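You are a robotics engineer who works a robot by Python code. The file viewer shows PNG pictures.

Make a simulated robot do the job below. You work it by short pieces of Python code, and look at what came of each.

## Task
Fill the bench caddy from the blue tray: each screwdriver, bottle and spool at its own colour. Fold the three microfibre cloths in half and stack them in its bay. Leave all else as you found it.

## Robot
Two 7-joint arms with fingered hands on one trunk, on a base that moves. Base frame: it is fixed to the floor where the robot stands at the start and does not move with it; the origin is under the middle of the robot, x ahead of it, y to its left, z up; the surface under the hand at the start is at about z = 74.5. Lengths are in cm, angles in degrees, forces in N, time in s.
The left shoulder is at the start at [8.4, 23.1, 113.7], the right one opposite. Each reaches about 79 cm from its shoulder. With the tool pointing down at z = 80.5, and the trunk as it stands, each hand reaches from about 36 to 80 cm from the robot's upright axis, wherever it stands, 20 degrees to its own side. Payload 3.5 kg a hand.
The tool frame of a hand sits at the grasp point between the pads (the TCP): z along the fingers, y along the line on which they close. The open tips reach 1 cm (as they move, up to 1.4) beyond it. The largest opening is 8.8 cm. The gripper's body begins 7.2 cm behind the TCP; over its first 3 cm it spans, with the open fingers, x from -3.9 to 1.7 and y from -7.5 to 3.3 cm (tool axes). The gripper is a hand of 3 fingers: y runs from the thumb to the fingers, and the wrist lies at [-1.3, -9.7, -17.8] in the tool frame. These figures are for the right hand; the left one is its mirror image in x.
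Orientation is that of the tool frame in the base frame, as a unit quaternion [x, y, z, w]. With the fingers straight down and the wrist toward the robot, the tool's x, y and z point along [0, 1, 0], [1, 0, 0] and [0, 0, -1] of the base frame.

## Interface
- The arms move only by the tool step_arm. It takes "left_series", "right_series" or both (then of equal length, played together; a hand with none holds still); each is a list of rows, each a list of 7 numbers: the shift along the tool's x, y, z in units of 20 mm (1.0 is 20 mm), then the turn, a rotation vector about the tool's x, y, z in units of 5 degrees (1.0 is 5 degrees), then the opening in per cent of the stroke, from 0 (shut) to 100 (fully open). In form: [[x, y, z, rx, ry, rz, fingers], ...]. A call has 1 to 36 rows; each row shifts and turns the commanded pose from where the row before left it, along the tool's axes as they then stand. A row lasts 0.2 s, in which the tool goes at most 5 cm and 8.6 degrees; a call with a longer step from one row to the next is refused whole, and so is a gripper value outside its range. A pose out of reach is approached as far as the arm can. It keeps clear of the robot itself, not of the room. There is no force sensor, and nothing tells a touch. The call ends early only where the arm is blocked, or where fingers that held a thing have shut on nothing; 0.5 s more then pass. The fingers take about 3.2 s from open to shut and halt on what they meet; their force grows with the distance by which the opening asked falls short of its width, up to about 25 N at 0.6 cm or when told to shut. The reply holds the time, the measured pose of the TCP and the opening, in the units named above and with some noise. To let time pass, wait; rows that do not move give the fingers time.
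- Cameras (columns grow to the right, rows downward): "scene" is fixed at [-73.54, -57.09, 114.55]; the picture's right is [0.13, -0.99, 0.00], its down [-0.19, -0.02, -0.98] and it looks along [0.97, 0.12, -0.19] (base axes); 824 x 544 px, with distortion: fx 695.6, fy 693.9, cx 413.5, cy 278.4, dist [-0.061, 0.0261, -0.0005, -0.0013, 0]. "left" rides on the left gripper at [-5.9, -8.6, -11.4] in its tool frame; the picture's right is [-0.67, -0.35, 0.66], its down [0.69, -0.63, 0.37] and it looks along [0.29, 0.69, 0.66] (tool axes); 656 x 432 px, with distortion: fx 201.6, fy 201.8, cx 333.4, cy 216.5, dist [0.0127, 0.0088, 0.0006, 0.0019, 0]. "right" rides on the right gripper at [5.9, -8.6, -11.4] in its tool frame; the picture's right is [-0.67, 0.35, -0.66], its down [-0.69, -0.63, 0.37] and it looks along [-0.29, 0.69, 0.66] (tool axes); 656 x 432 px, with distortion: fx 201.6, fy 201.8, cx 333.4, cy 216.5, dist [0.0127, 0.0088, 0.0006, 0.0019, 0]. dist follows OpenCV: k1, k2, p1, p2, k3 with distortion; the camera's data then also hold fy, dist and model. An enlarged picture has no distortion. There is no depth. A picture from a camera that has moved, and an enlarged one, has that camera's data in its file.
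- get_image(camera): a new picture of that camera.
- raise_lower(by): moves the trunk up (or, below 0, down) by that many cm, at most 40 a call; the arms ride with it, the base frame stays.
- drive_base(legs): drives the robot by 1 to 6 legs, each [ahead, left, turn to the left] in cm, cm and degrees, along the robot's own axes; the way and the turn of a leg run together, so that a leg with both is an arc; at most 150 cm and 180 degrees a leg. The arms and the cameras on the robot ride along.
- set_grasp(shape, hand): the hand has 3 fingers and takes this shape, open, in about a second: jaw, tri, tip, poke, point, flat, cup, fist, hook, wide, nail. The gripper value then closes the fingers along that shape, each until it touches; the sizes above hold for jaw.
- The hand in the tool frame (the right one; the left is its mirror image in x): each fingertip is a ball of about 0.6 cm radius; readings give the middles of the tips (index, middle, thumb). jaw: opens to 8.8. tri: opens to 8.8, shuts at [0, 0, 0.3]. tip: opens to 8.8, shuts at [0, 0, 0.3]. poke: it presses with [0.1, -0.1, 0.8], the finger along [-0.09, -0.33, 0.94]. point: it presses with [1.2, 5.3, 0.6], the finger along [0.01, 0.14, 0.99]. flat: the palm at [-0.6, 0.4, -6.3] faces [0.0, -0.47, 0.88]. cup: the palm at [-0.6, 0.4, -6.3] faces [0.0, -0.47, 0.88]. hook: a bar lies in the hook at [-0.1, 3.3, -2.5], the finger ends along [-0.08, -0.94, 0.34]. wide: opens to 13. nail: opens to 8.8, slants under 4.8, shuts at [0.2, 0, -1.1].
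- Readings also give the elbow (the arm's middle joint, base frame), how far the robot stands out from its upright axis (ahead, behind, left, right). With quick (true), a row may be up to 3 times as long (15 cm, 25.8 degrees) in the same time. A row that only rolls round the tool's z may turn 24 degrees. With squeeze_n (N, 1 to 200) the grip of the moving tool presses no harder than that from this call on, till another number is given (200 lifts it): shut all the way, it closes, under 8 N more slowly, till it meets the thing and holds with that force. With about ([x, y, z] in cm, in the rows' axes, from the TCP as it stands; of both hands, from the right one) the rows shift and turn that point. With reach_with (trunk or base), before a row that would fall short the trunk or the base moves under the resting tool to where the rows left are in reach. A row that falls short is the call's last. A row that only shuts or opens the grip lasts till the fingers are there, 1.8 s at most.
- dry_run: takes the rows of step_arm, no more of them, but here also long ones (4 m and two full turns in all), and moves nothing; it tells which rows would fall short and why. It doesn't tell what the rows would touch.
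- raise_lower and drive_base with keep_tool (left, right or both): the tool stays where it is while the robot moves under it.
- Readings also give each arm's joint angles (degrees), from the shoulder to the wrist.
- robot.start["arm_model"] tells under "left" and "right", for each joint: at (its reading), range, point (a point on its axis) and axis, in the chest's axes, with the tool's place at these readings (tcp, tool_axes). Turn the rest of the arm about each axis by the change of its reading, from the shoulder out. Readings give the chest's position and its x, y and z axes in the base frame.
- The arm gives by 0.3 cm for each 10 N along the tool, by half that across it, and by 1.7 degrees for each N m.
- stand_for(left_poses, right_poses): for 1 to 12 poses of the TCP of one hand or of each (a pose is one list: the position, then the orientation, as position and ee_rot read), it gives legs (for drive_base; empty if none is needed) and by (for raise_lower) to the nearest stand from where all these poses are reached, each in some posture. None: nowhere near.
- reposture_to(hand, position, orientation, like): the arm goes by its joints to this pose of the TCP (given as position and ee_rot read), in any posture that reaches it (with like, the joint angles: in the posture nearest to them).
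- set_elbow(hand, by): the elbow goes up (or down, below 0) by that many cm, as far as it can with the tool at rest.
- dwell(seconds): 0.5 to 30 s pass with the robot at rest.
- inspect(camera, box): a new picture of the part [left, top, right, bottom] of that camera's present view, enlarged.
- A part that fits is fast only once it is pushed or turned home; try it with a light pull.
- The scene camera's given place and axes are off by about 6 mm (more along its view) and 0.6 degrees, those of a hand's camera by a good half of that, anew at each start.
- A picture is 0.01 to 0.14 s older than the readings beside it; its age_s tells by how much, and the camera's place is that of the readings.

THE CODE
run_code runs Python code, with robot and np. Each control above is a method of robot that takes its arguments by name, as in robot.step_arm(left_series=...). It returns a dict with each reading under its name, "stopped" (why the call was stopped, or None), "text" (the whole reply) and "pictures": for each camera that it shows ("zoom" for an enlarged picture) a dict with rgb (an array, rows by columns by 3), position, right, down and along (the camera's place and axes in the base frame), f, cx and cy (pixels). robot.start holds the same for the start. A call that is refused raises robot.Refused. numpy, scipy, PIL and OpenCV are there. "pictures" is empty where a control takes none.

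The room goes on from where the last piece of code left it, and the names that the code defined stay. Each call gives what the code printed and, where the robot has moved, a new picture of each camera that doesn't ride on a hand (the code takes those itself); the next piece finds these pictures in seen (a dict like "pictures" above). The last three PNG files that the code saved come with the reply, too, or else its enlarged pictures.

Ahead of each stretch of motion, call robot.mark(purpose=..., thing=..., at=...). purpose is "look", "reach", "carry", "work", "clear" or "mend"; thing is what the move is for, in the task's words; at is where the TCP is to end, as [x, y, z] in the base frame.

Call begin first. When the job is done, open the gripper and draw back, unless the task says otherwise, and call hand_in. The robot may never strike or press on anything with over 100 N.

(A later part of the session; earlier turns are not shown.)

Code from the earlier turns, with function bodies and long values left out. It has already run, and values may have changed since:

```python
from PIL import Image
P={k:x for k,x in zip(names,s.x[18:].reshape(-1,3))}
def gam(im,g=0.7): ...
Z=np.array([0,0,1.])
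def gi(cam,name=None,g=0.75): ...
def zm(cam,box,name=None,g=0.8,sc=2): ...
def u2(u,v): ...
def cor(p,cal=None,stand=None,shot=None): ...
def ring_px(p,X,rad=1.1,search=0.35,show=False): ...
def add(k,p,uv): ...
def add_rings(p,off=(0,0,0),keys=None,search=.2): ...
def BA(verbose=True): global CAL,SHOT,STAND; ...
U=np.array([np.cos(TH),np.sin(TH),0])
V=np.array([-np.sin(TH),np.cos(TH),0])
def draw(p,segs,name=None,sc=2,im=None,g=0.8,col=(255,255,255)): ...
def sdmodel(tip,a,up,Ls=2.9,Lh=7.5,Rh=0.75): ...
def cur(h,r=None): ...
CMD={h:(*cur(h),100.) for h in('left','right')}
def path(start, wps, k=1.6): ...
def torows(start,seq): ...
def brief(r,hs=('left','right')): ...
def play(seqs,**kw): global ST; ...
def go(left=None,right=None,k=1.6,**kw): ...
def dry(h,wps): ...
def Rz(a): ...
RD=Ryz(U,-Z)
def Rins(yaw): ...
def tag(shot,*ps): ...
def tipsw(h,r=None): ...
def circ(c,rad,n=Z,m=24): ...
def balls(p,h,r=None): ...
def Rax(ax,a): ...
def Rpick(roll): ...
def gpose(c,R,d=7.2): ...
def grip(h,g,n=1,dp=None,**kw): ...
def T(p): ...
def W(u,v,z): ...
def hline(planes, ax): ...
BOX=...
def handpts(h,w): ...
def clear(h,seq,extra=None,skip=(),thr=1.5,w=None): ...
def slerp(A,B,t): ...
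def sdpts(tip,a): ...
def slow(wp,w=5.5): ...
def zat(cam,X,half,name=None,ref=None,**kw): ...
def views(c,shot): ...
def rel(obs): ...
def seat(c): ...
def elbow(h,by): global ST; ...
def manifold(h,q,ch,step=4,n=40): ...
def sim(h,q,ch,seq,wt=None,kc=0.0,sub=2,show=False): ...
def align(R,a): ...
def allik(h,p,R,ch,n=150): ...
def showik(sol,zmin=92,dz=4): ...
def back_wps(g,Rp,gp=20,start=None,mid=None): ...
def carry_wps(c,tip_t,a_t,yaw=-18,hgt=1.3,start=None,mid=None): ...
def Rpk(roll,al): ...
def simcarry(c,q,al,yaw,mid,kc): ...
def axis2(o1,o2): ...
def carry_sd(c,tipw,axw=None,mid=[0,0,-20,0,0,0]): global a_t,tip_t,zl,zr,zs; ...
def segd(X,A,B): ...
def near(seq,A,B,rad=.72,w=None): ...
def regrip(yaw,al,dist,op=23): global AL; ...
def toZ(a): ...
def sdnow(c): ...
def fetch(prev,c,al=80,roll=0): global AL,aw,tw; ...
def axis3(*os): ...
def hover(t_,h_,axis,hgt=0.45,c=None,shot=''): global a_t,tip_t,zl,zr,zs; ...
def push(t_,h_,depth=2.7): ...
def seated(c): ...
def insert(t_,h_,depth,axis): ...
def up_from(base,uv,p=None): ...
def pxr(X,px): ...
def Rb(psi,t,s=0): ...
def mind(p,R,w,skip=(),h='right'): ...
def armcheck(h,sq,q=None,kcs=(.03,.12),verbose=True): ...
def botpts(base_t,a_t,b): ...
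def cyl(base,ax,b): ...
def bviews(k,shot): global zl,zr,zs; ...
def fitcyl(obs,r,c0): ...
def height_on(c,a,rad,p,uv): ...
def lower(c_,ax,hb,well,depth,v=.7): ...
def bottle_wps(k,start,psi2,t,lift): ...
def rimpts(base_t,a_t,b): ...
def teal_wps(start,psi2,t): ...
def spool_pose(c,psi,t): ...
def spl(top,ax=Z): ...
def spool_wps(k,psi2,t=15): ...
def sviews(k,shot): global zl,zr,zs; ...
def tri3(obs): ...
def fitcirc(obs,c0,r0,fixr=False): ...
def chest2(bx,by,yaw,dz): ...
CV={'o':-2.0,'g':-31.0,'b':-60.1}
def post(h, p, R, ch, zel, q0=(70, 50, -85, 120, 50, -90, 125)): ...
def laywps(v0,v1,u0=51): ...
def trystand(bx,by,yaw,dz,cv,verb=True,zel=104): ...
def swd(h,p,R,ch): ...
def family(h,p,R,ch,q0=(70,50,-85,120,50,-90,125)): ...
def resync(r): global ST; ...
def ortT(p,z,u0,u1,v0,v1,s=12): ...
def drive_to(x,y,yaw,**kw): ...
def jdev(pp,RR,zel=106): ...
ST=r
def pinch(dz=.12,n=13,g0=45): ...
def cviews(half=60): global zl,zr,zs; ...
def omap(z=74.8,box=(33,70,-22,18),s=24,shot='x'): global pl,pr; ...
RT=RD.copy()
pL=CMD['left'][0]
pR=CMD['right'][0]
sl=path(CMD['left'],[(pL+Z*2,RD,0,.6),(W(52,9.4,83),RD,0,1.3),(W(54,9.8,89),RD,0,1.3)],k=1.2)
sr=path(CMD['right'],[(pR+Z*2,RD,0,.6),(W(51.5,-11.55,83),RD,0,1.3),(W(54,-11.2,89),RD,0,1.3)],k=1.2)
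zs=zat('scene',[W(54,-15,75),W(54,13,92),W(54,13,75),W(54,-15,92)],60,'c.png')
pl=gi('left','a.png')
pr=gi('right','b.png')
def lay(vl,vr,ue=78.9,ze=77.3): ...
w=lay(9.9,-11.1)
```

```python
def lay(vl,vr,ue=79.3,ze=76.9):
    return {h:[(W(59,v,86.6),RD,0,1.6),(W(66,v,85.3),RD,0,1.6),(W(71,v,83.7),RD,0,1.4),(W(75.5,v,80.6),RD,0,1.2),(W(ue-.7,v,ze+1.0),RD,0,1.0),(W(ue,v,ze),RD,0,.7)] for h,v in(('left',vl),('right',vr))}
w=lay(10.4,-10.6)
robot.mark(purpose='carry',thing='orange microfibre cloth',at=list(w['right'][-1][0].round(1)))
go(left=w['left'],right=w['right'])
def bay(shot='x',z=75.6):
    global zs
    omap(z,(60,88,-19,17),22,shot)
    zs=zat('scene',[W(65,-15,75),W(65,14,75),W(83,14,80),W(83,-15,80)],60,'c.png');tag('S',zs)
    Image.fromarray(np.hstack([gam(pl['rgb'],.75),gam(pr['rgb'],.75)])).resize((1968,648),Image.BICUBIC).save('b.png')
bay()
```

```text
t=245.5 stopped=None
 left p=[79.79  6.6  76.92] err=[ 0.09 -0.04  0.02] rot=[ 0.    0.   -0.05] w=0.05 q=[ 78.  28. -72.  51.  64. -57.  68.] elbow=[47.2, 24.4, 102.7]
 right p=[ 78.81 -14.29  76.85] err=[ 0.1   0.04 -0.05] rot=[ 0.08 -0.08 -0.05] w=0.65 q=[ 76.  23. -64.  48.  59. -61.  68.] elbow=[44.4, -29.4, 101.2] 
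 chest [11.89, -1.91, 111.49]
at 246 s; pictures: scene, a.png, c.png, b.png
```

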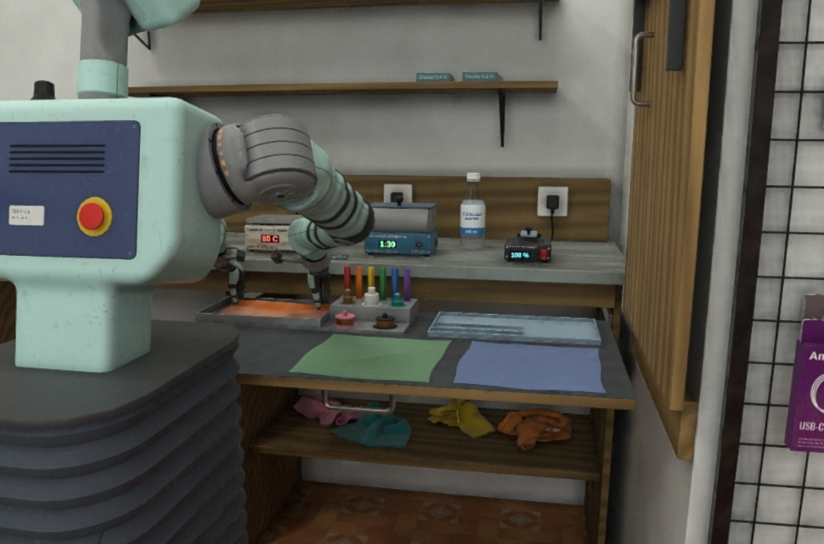

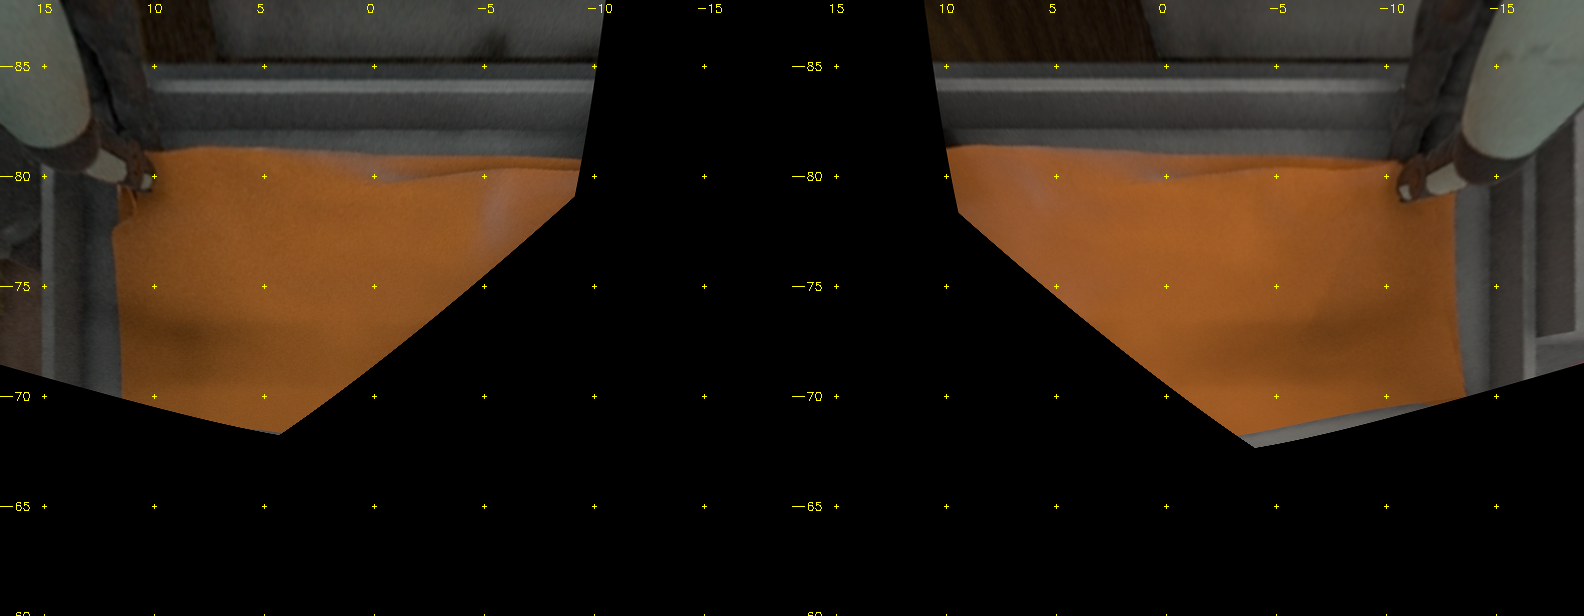

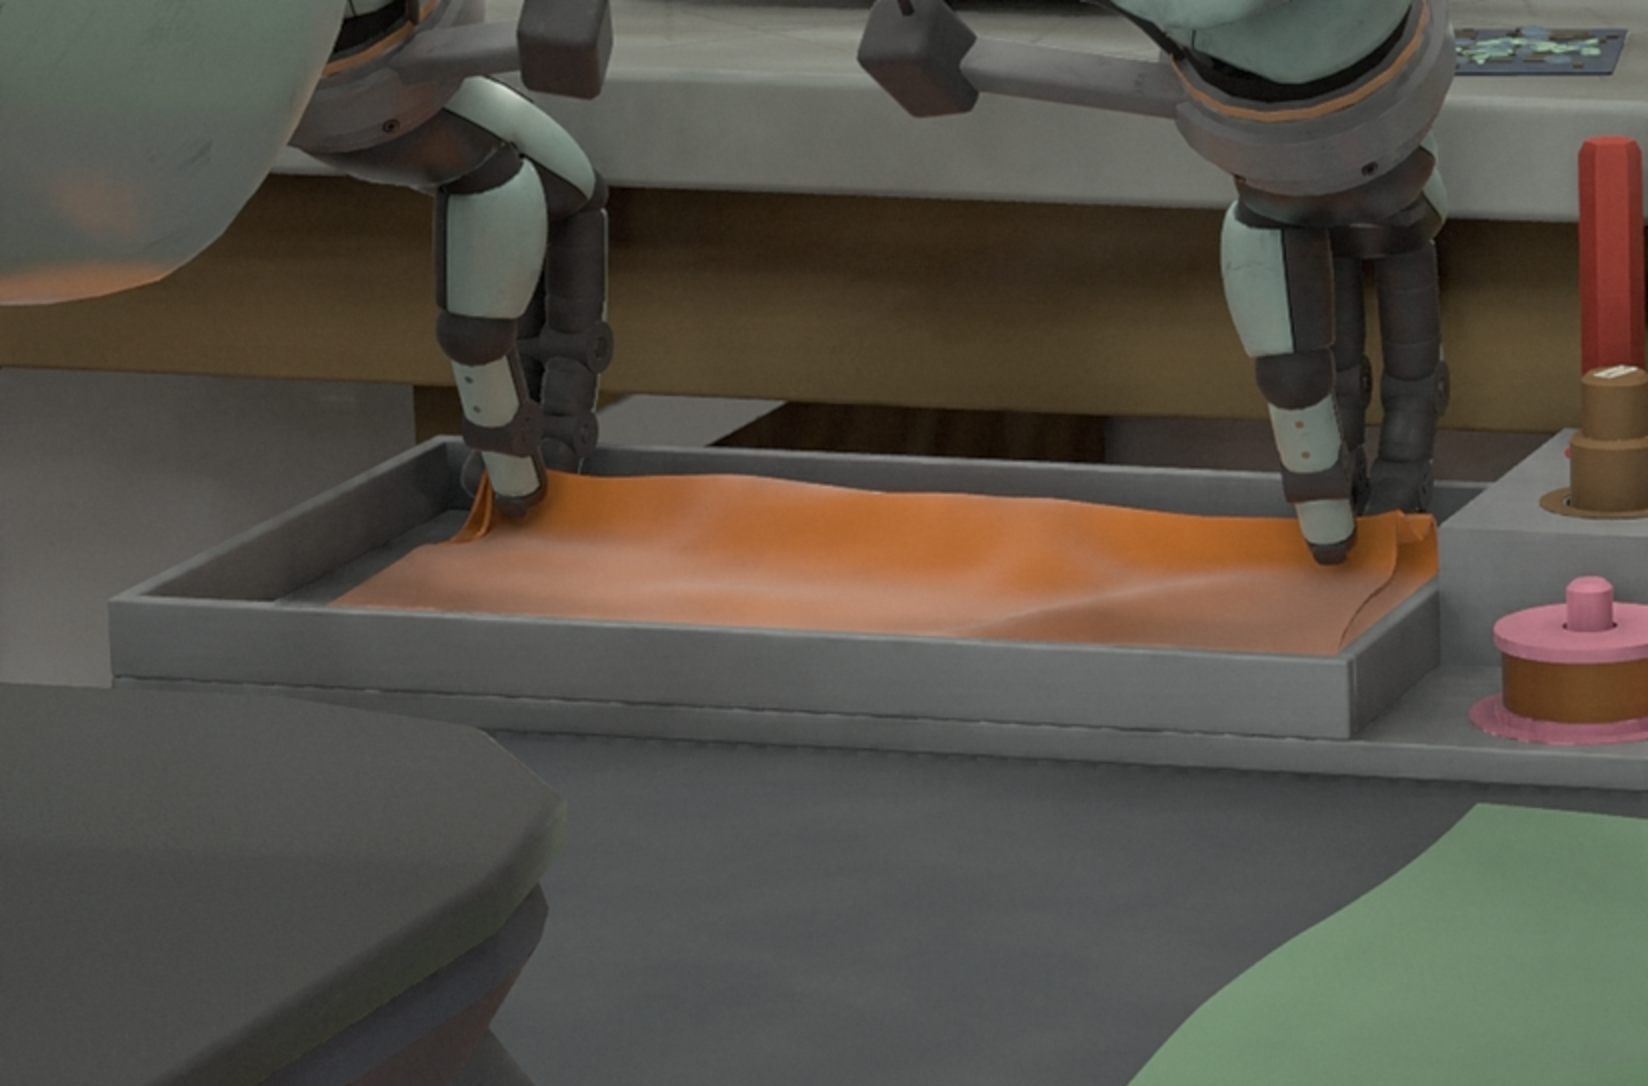

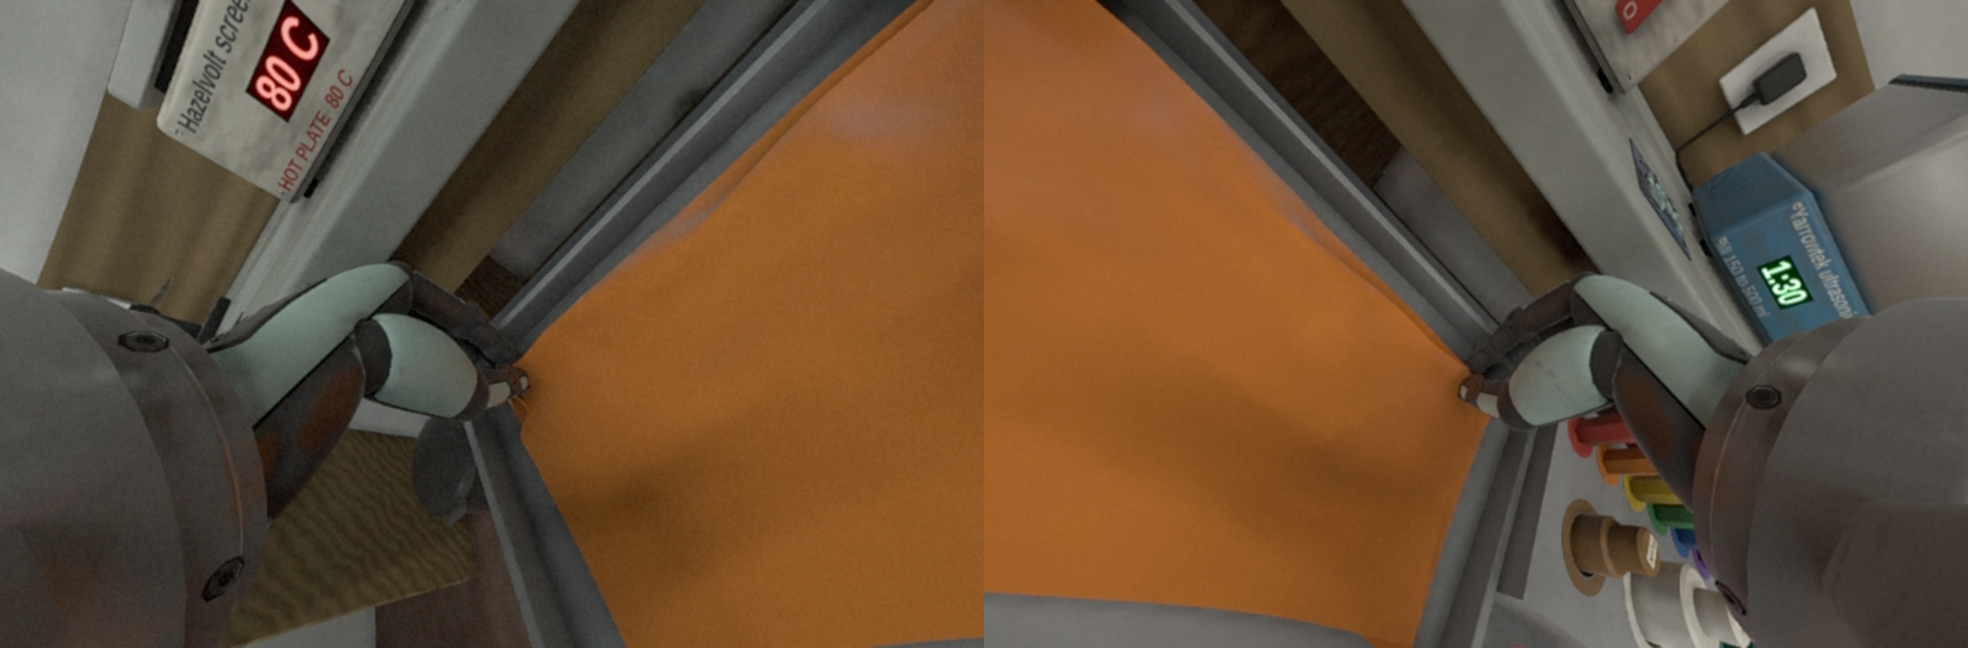

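```python
def letgo(up=8,back=7):
    sq={}
    for h in('left','right'):
        p,R,g=CMD[h]
        sq[h]=[(p,R,16),(p+Z*.15,R,22),(p+Z*.4,R,27)]+path((p+Z*.4,R,27),[(p+Z*2.6-U*.2,R,36,.9),(p+Z*up-U*back,R,45,2.2)],k=1.0)
        clear(h,sq[h],thr=.8)
    return sq
sq=letgo()
robot.mark(purpose='clear',thing='orange microfibre cloth',at=list(sq['right'][-1][0].round(1)))
play(sq)
bay()
```

```text
clear left 11 {'bayB': (0.09, 'midD', 1), 'plate': (0.65, 'idx', 0)}
clear right 11 {'bayB': (0.09, 'midD', 1), 'plate': (0.65, 'idx', 0)}
t=248.7 stopped=None
 left p=[72.7   6.95 84.95] err=[-0.01 -0.02  0.05] rot=[-0.   -0.16 -0.05] w=3.69 q=[ 80.  44. -72.  86.  68. -78.  90.] elbow=[46.4, 32.1, 106.8]
 right p=[ 71.75 -14.    84.84] err=[ 0.03  0.   -0.06] rot=[ 0.08 -0.08 -0.05] w=3.83 q=[ 76.  39. -63.  85.  65. -85.  89.] elbow=[43.2, -37.0, 103.8] 
 chest [11.85, -1.9, 111.51]
at 249 s; pictures: scene, a.png, c.png, b.png
```

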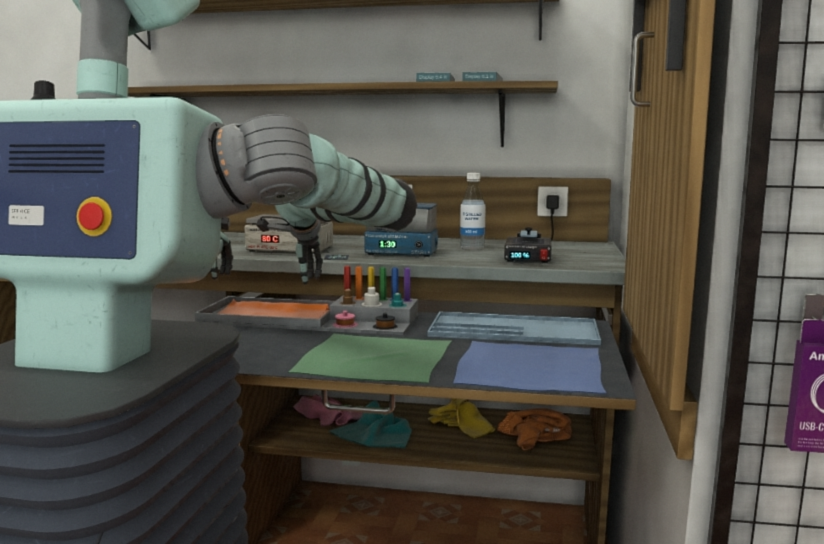

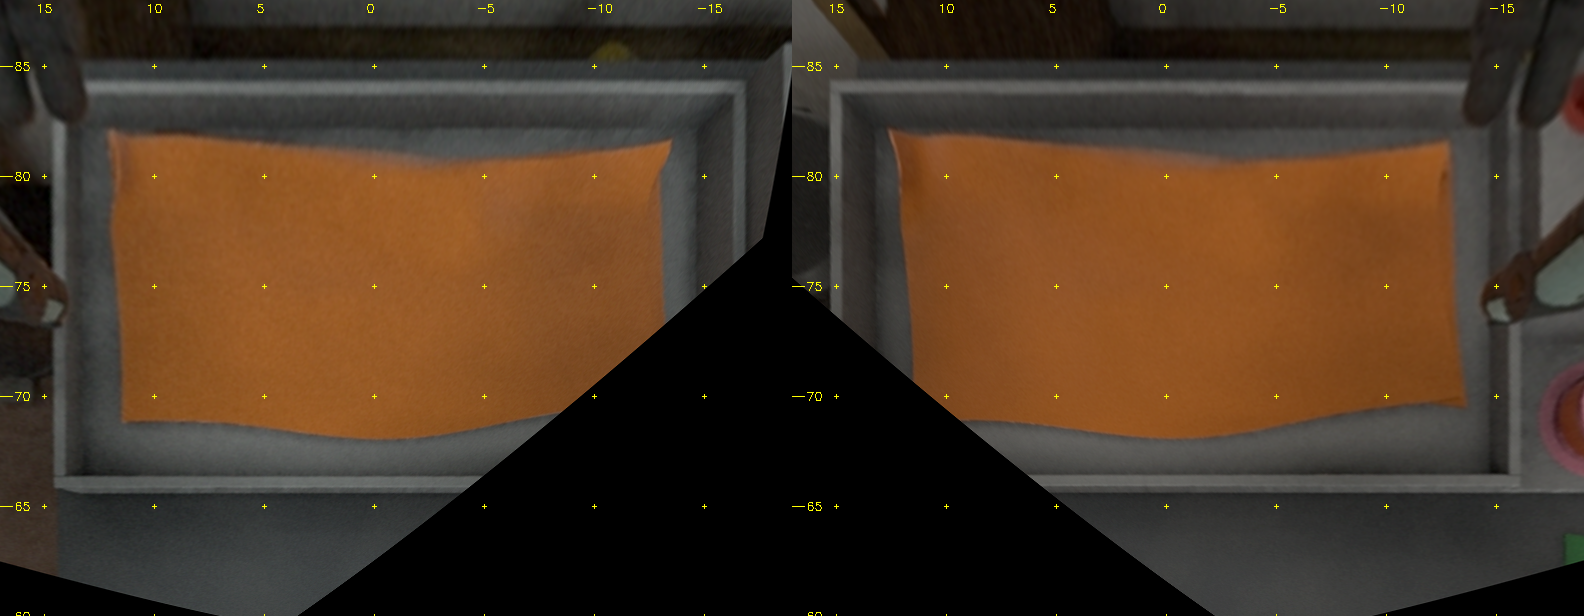

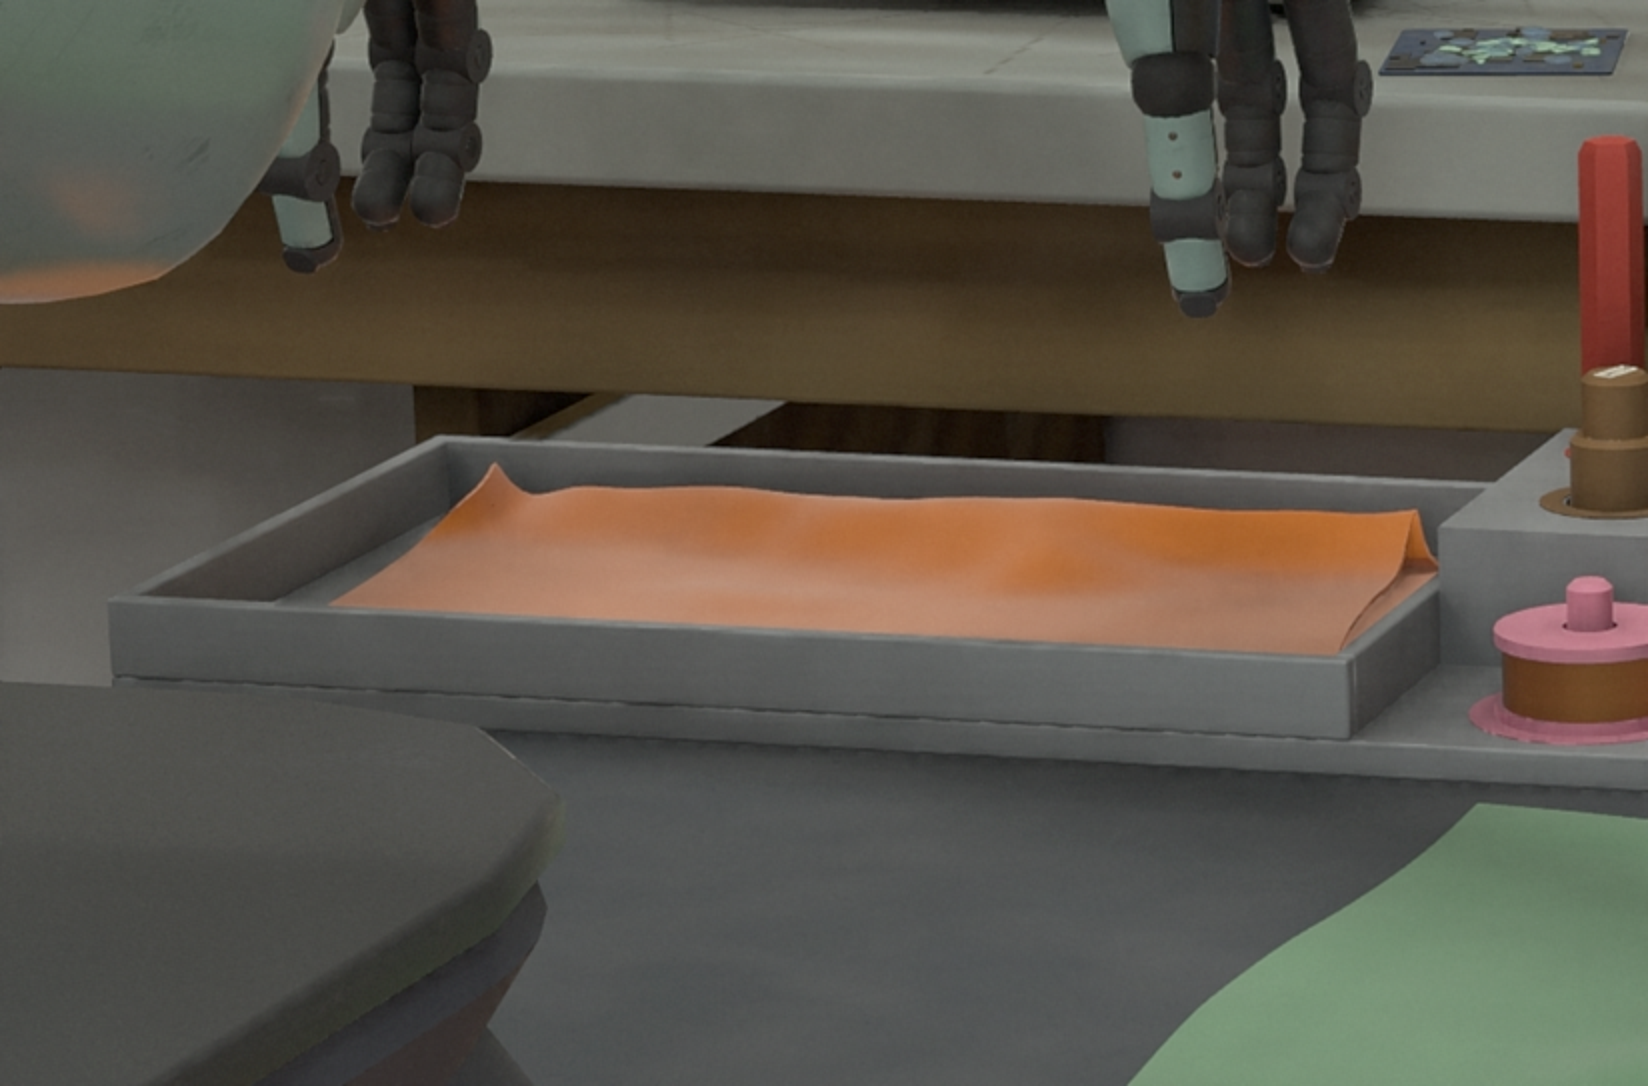

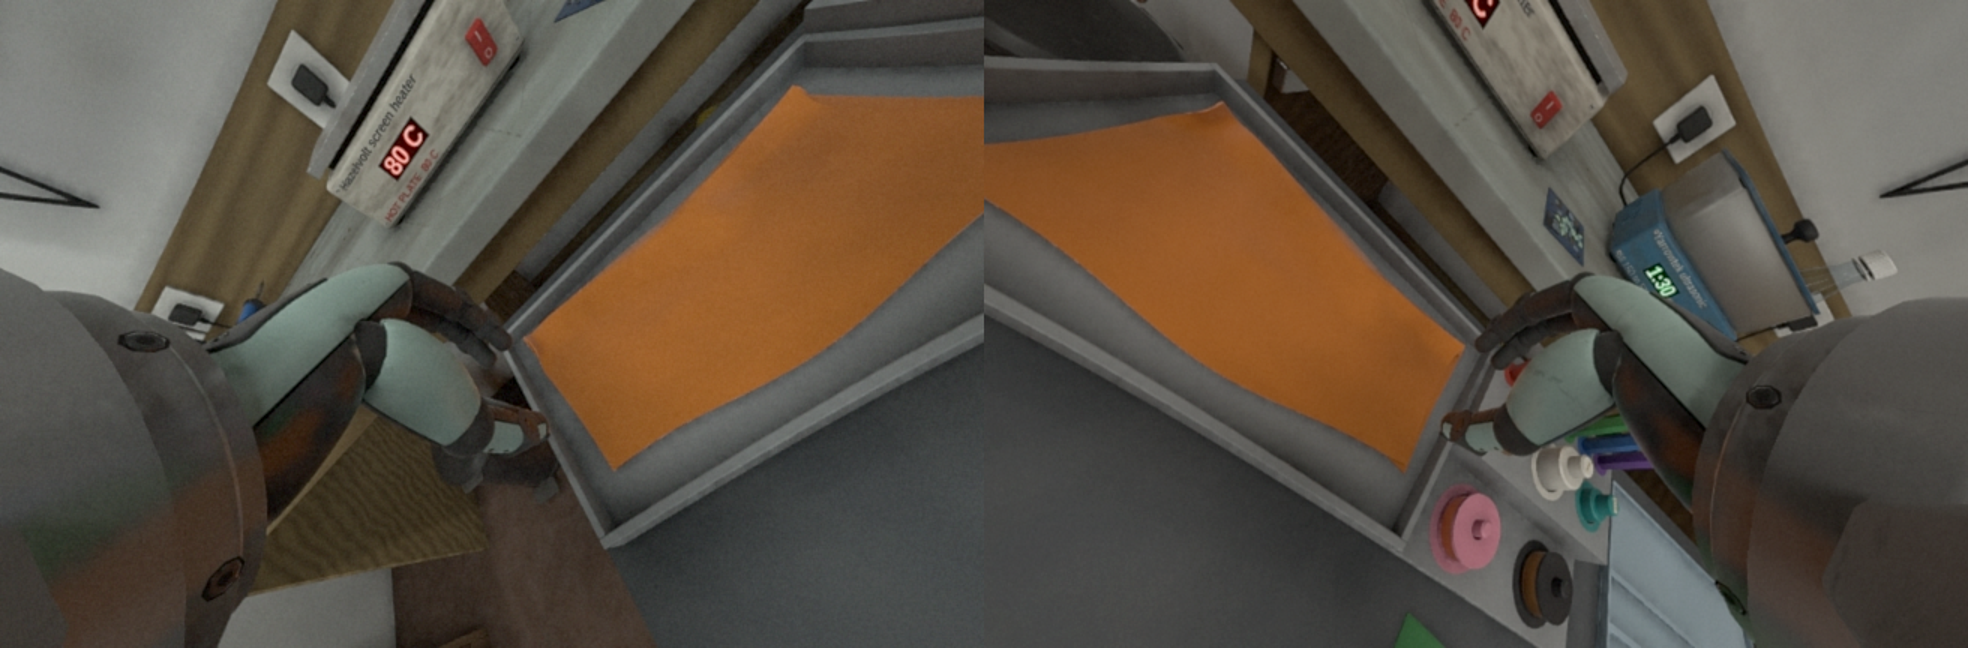

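```python
print('peak L',T(tri3([(zs,(496,463)),(pl,(526*4/3/2*1,340*4/3/2*1)),(pr,((1221-984)*4/3/2,101*4/3/2))])) if False else '')
def u3(u,v): return ((u+.5)/1.5*2-.5,(v+.5)/1.5*2-.5)
print('peak L',T(tri3([(zs,(496,463)),(pl,u3(526,340)),(pr,u3(1221-984,101))])))
print('peak R',T(tri3([(zs,(1416,511)),(pl,u3(795,86)),(pr,u3(1461-984,354))])))
zl=zat('left',[W(68,12,75.6),W(68,-3,75.6),W(72,12,75.6)],40,'a.png');zr=zat('right',[W(68,-14,75.6),W(68,1,75.6),W(72,-14,75.6)],40,'b.png')
for st in ((9,-1.9,-2.5,0),(9,-8,-2.5,0),(11,-10,-2.5,0),(12,-9,-2.5,0),(12,-12,-2.5,0),(12,-12,0,0)):
    print(st);trystand(*st,CV['g'],zel=100)
```

```text
peak L 
res [0.017, 0.15, 0.151]
peak L [80.55 11.4  77.05]
res [0.083, 0.355, 0.403]
peak R [ 79.77 -12.23  77.06]
(9, -1.9, -2.5, 0)
   r [  6.  85. -28. 117.  46. -44.  68.] [ 16. -56. 107.] -> [ 73.  22. -55.  49.  54. -64.  64.] [ 44. -29. 100.] minz 100 |q6|min 44 q7max 101 q4max 127 err 0.0
   l [  81.   -8.  -85.   70.   63. -103.  133.] [ 42.   7. 100.] -> [ 75.  25. -63.  50.  59. -61.  65.] [ 47.  24. 101.] minz 100 |q6|min 61 q7max 136 q4max 109 err 0.0
(9, -8, -2.5, 0)
   r [ 12.  78. -32. 124.  43. -59.  78.] [ 18. -61. 103.] -> [ 77.  13. -58.  39.  53. -63.  67.] [ 44. -30. 101.] minz 100 |q6|min 59 q7max 107 q4max 132 err 0.0
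   l [  78.    4.  -86.   87.   64. -108.  139.] [44.  7. 99.] -> [ 72.  34. -62.  56.  61. -59.  61.] [ 46.  22. 101.] minz 99 |q6|min 59 q7max 142 q4max 115 err 0.0
(11, -10, -2.5, 0)
   r [ 10.  77. -32. 129.  40. -63.  83.] [ 19. -63. 103.] -> [ 76.  14. -60.  47.  52. -69.  75.] [ 46. -33. 100.] minz 100 |q6|min 64 q7max 114 q4max 137 err 0.0
   l [  76.    7.  -87.   95.   65. -114.  144.] [47.  6. 98.] -> [ 68.  40. -61.  66.  60. -62.  65.] [ 47.  24. 101.] minz 98 |q6|min 62 q7max 148 q4max 121 err 0.0
(12, -9, -2.5, 0)
   r [  7.  79. -31. 130.  39. -60.  83.] [ 19. -62. 104.] -> [ 74.  17. -59.  54.  52. -72.  77.] [ 47. -34.  99.] minz 99 |q6|min 61 q7max 115 q4max 139 err 0.0
   l [  84.    5.  -93.   94.   70. -109.  150.] [ 48.   5. 102.] -> [ 72.  42. -70.  69.  62. -60.  72.] [ 48.  25. 103.] minz 102 |q6|min 60 q7max 152 q4max 122 err 0.0
(12, -12, -2.5, 0)
   r [ 11.  75. -34. 132.  39. -69.  87.] [ 20. -65. 101.] -> [ 76.  13. -61.  49.  52. -71.  78.] [ 47. -34. 100.] minz 100 |q6|min 69 q7max 118 q4max 141 err 0.0
   l [  84.   10.  -94.  101.   69. -110.  152.] [ 49.   5. 102.] -> [ 71.  46. -70.  70.  63. -57.  69.] [ 47.  24. 103.] minz 102 |q6|min 57 q7max 154 q4max 125 err 0.0
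(12, -12, 0, 0)
   r [  6.  78. -32. 133.  37. -67.  90.] [ 21. -65. 103.] -> [ 73.  17. -59.  54.  51. -74.  81.] [ 48. -35.  99.] minz 99 |q6|min 67 q7max 119 q4max 142 err 0.0
   l [  84.    8.  -94.   98.   68. -109.  149.] [ 48.   5. 102.] -> [ 72.  41. -70.  66.  63. -57.  66.] [ 47.  23. 103.] minz 102 |q6|min 57 q7max 151 q4max 122 err 0.0
at 249 s; pictures: a.png, b.png
```

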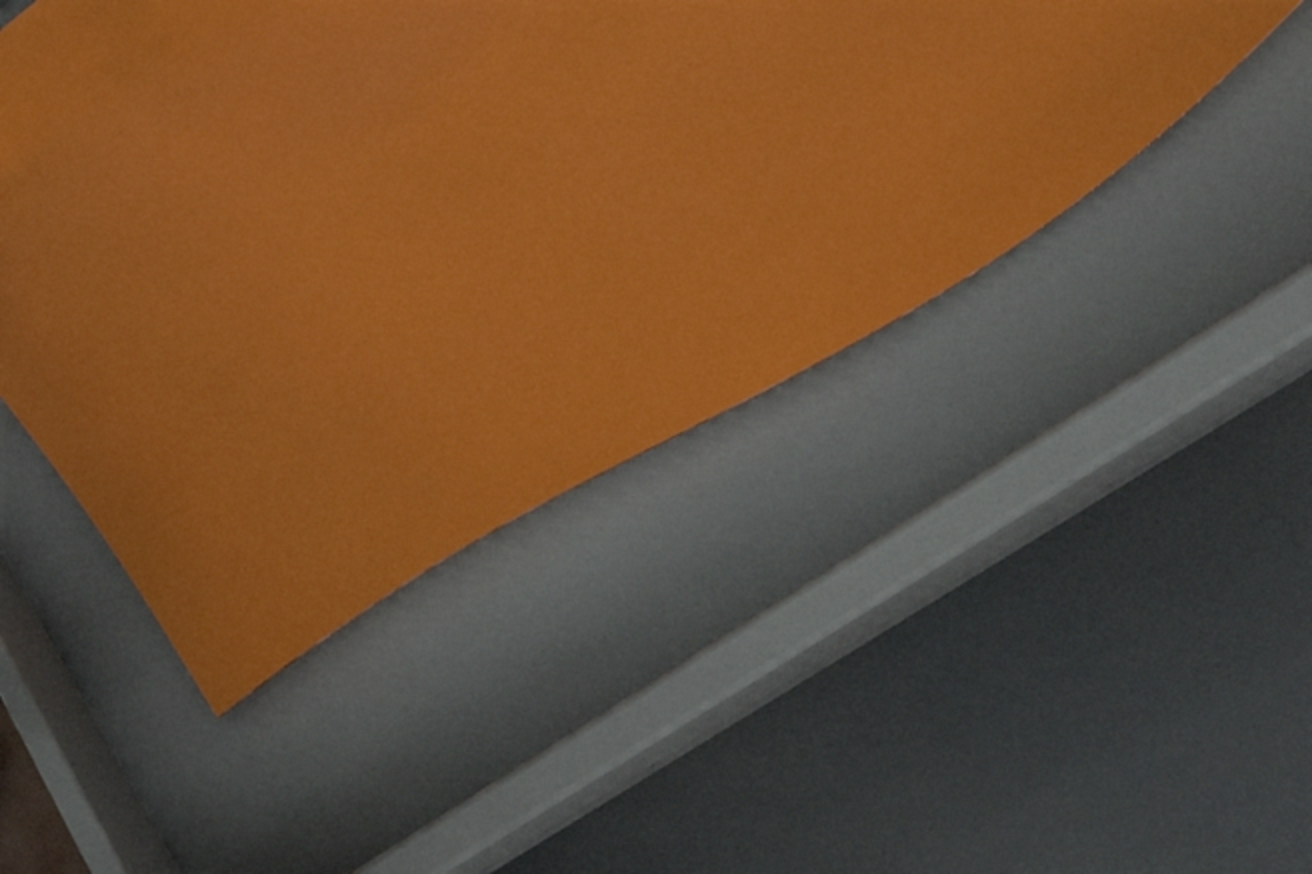

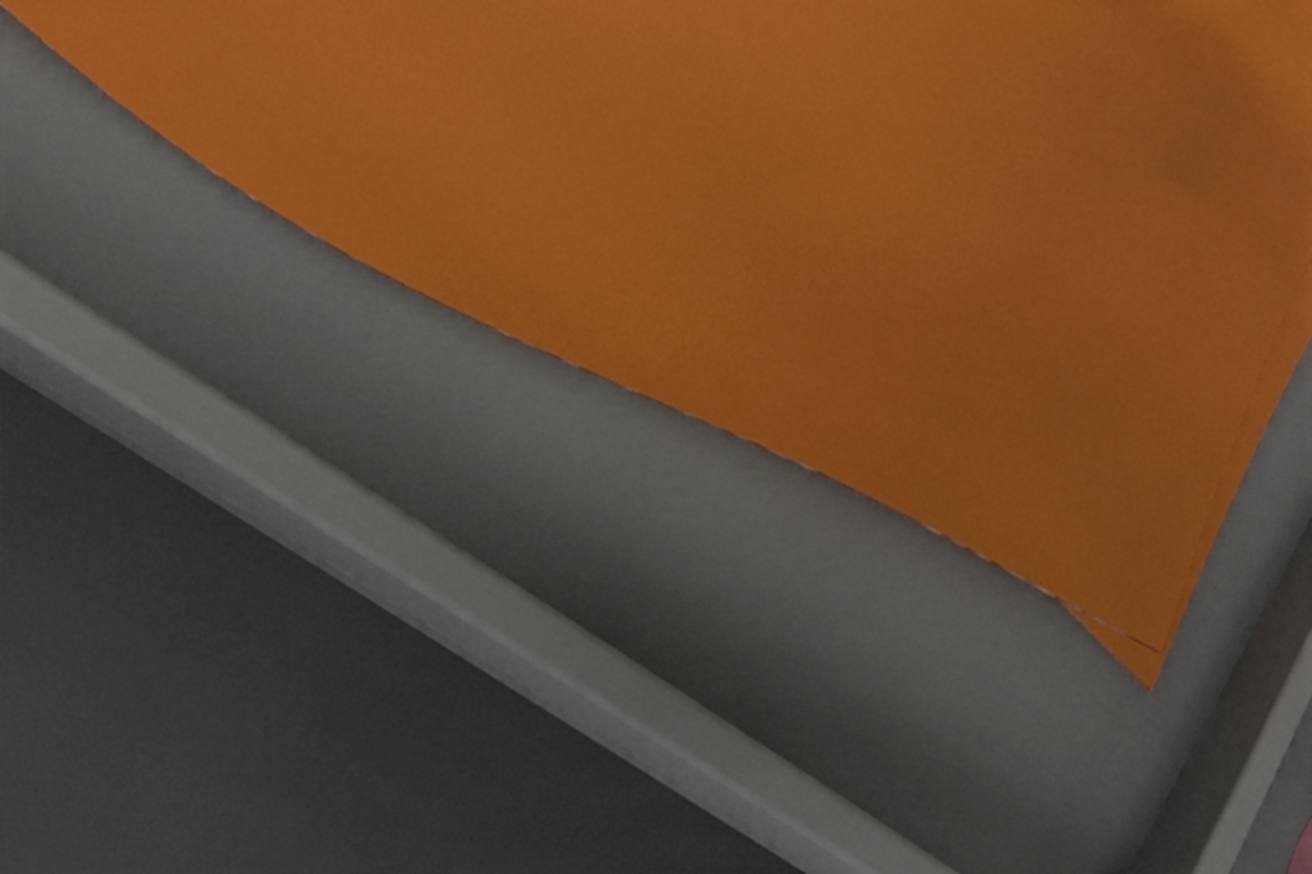

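```python
c=T(P['peg_black']);BOX['sp_black']=([c[0]-2.1,c[1]-2.1,74],[c[0]+2.1,c[1]+2.1,77.4])
RT=RD@Rax([1,0,0],-.5)
gL=W(50.85,-19.85,75.42);gR=W(50.35,-40.95,75.42)
def appr(pL,pR,via=None):
    out={}
    for h,p in(('left',pL),('right',pR)):
        p0=CMD[h][0];out[h]=path(CMD[h],[(p0*.55+p*.45+Z*(85-(p0*.55+p*.45)[2])-U*5,RT,45,3),(p+Z*6,RT,45,2.6)],k=1.6)
    return out
A=appr(gL,gR)
for h,p,v1 in(('left',gL,10.4),('right',gR,-10.6)):
    clear(h,A[h],thr=3)
    v0=T(p)[1]
    s2=path(A[h][-1],[(p,RT,45,1)])
    s3=path(s2[-1],[(p+Z*2,RD,0,.6),(W(51.5,v0+1,84),RD,0,1.3),(W(53,v0+4,89),RD,0,1.3),(W(55,v1-2,89),RD,0,2)]+lay(10.4,-10.6,79.6,78)[h])
    o=armcheck(h,A[h]+s2+s3,kcs=(.005,.05))
    n=len(A[h])+len(s2)
    for i in (len(A[h])-1,n-1,n+8,n+14,n+20,n+26): print('    ',i,o[0][0][i].round(),T(o[0][1][i]).round())
    dry(h,[A[h][len(A[h])//2],A[h][-1],s2[-1],s3[12],s3[20],s3[-1]])
```

```text
clear left 17 {}
  kc 0.005 q [ 77.  27. -66.  51.  62. -61.  66.] elb [ 47.  25. 102.] minz 100 minv 9 |q6|min 61 step 6 err 0.00
  kc 0.05 q [ 75.  26. -60.  51.  59. -64.  64.] elb [ 47.  24. 101.] minz 98 minv 10 |q6|min 64 step 6 err 0.00
     16 [  88.   -3.  -81.   80.   74. -113.  140.] [ 44.  10. 103.]
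     25 [  83.   -6.  -87.   74.   65. -104.  137.] [ 42.   9. 100.]
     34 [  84.   -5.  -84.   77.   68. -108.  137.] [ 43.  10. 101.]
     40 [  90.    1.  -77.   86.   79. -118.  140.] [ 45.  12. 105.]
     46 [  91.   16.  -74.  102.   86. -123.  143.] [ 47.  19. 107.]
     52 [  83.   38.  -72.  121.   83. -119.  137.] [ 46.  31. 107.]
left every row is in reach
left fingertips at the last pose, as now bent (base frame): [[82.5, 5.9, 77.6], [82.6, 7.3, 77.6], [77.5, 6.8, 77.7]]
clear right 17 {}
  kc 0.005 q [ 77.  24. -64.  49.  60. -63.  67.] elb [ 45. -29. 102.] minz 102 minv -55 |q6|min 37 step 7 err 0.00
  kc 0.05 q [ 75.  23. -59.  49.  57. -64.  65.] elb [ 44. -29. 101.] minz 101 minv -55 |q6|min 37 step 7 err 0.00
     16 [ 34. 105. -58. 127.  41. -37.  87.] [ 21. -54. 117.]
     25 [ 29.  95. -59. 121.  30. -37.  91.] [ 22. -55. 112.]
     34 [ 31.  99. -59. 123.  36. -38.  89.] [ 22. -55. 114.]
     40 [ 40. 106. -56. 129.  55. -42.  80.] [ 22. -54. 118.]
     46 [ 49.  97. -51. 135.  68. -65.  88.] [ 25. -54. 115.]
     52 [ 63.  71. -57. 136.  74. -98. 111.] [ 36. -49. 108.]
right every row is in reach
right fingertips at the last pose, as now bent (base frame): [[81.7, -14.0, 77.7], [81.5, -15.5, 77.7], [76.5, -14.3, 77.7]]
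at 249 s; pictures: scene
```

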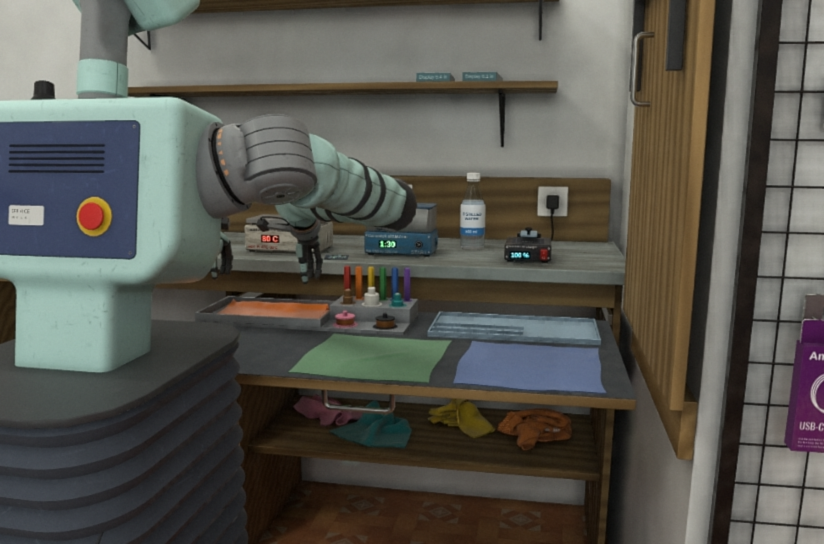

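```python
robot.mark(purpose='reach',thing='green microfibre cloth',at=list(gR.round(1)))
play(A,squeeze_n=8)
omap(74.8,(33,70,-51,-11),20,'g0')
zs=zat('scene',[W(38,-17,75),W(38,-44,75),W(64,-17,80),W(64,-44,80)],60,'c.png');tag('S',zs)
```

```text
t=253.1 stopped=None
 left p=[ 49.9  -22.29  81.4 ] err=[ 0.04 -0.06 -0.02] rot=[ 0.1   0.25 -0.05] w=3.71 q=[  91.   -2.  -84.   80.   76. -109.  140.] elbow=[44.4, 7.5, 104.8]
 right p=[ 48.37 -43.29  81.28] err=[ 0.01 -0.01 -0.14] rot=[ 0.26  0.09 -0.05] w=3.83 q=[ 33. 104. -58. 127.  41. -38.  87.] elbow=[18.6, -55.6, 116.7] 
 chest [11.66, -2.16, 111.59]
at 253 s; pictures: scene, a.png, c.png
```

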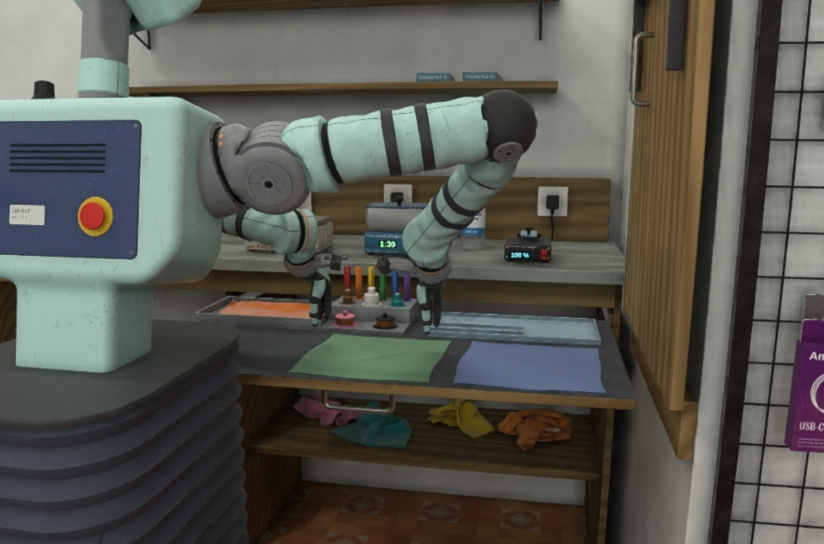

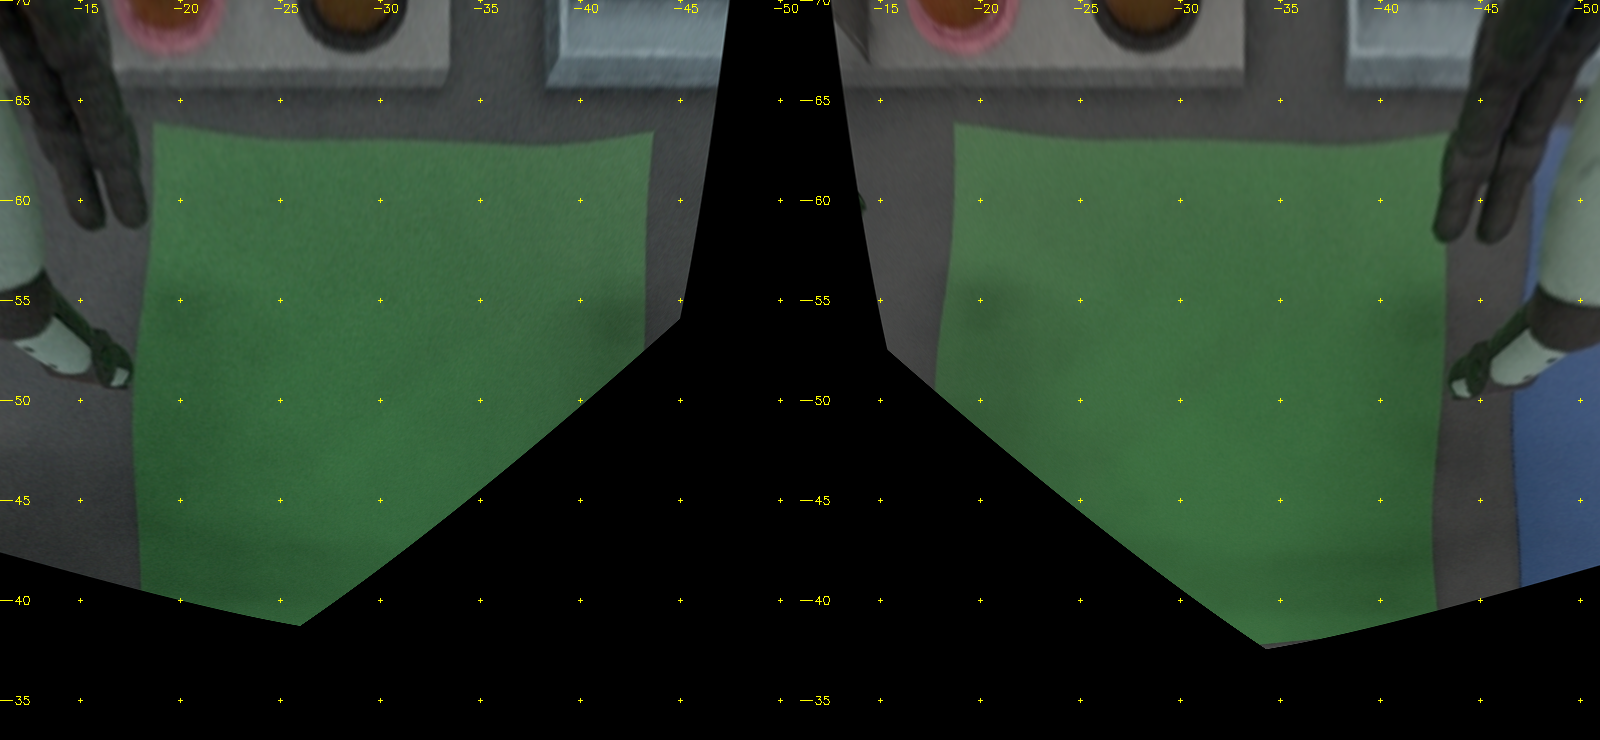

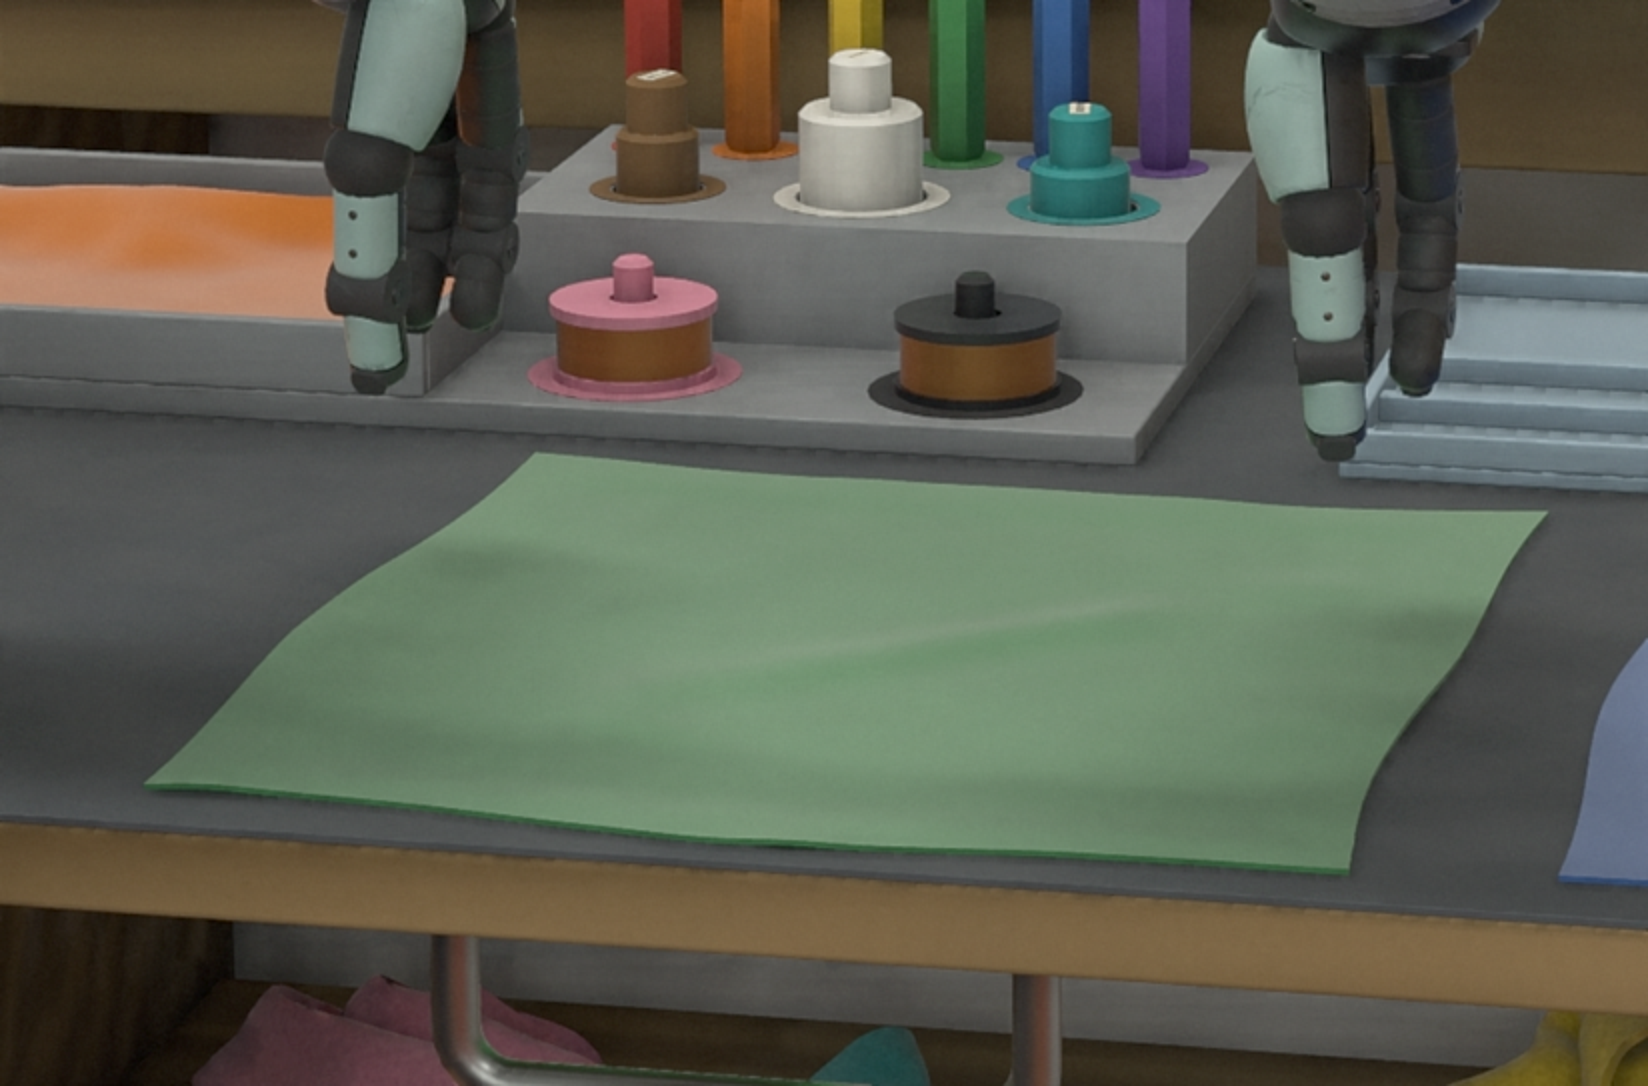

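```python
eL=cur('left')[0]-CMD['left'][0];eR=cur('right')[0]-CMD['right'][0]
gL=W(50.85,-19.8,75.42)-eL;gR=W(50.35,-41.0,75.42)-eR
go(left=[(gL+Z*.9,RT,45,1.4),(gL,RT,45,.4)],right=[(gR+Z*.9,RT,45,1.4),(gR,RT,45,.4)],k=1.0)
print(T(tipsw('left')).round(2),T(tipsw('right')).round(2))
zs=zat('scene',[gL+U*3,gL-U*3,gL+V*3,gL-V*3],40,'a.png');zs=zat('scene',[gR+U*3,gR-U*3,gR+V*3,gR-V*3],40,'b.png')
```

```text
t=255.1 stopped=None
 left p=[ 49.92 -22.18  75.56] err=[ 0.11 -0.06  0.12] rot=[ 0.1   0.25 -0.05] w=3.84 q=[  87.   -6.  -91.   74.   68. -100.  138.] elbow=[43.2, 6.9, 102.1]
 right p=[ 48.37 -43.33  75.61] err=[ 0.02 -0.    0.05] rot=[ 0.26  0.09 -0.05] w=3.93 q=[ 28.  95. -58. 121.  31. -38.  90.] elbow=[19.6, -56.0, 111.8] 
 chest [11.58, -2.09, 111.54]
[[ 53.5  -20.3   75.2 ]
 [ 53.43 -18.89  75.31]
 [ 48.37 -19.79  75.2 ]] [[ 53.01 -40.51  75.25]
 [ 52.83 -42.03  75.28]
 [ 47.76 -40.93  75.45]]
at 255 s; pictures: scene, a.png, b.png
```

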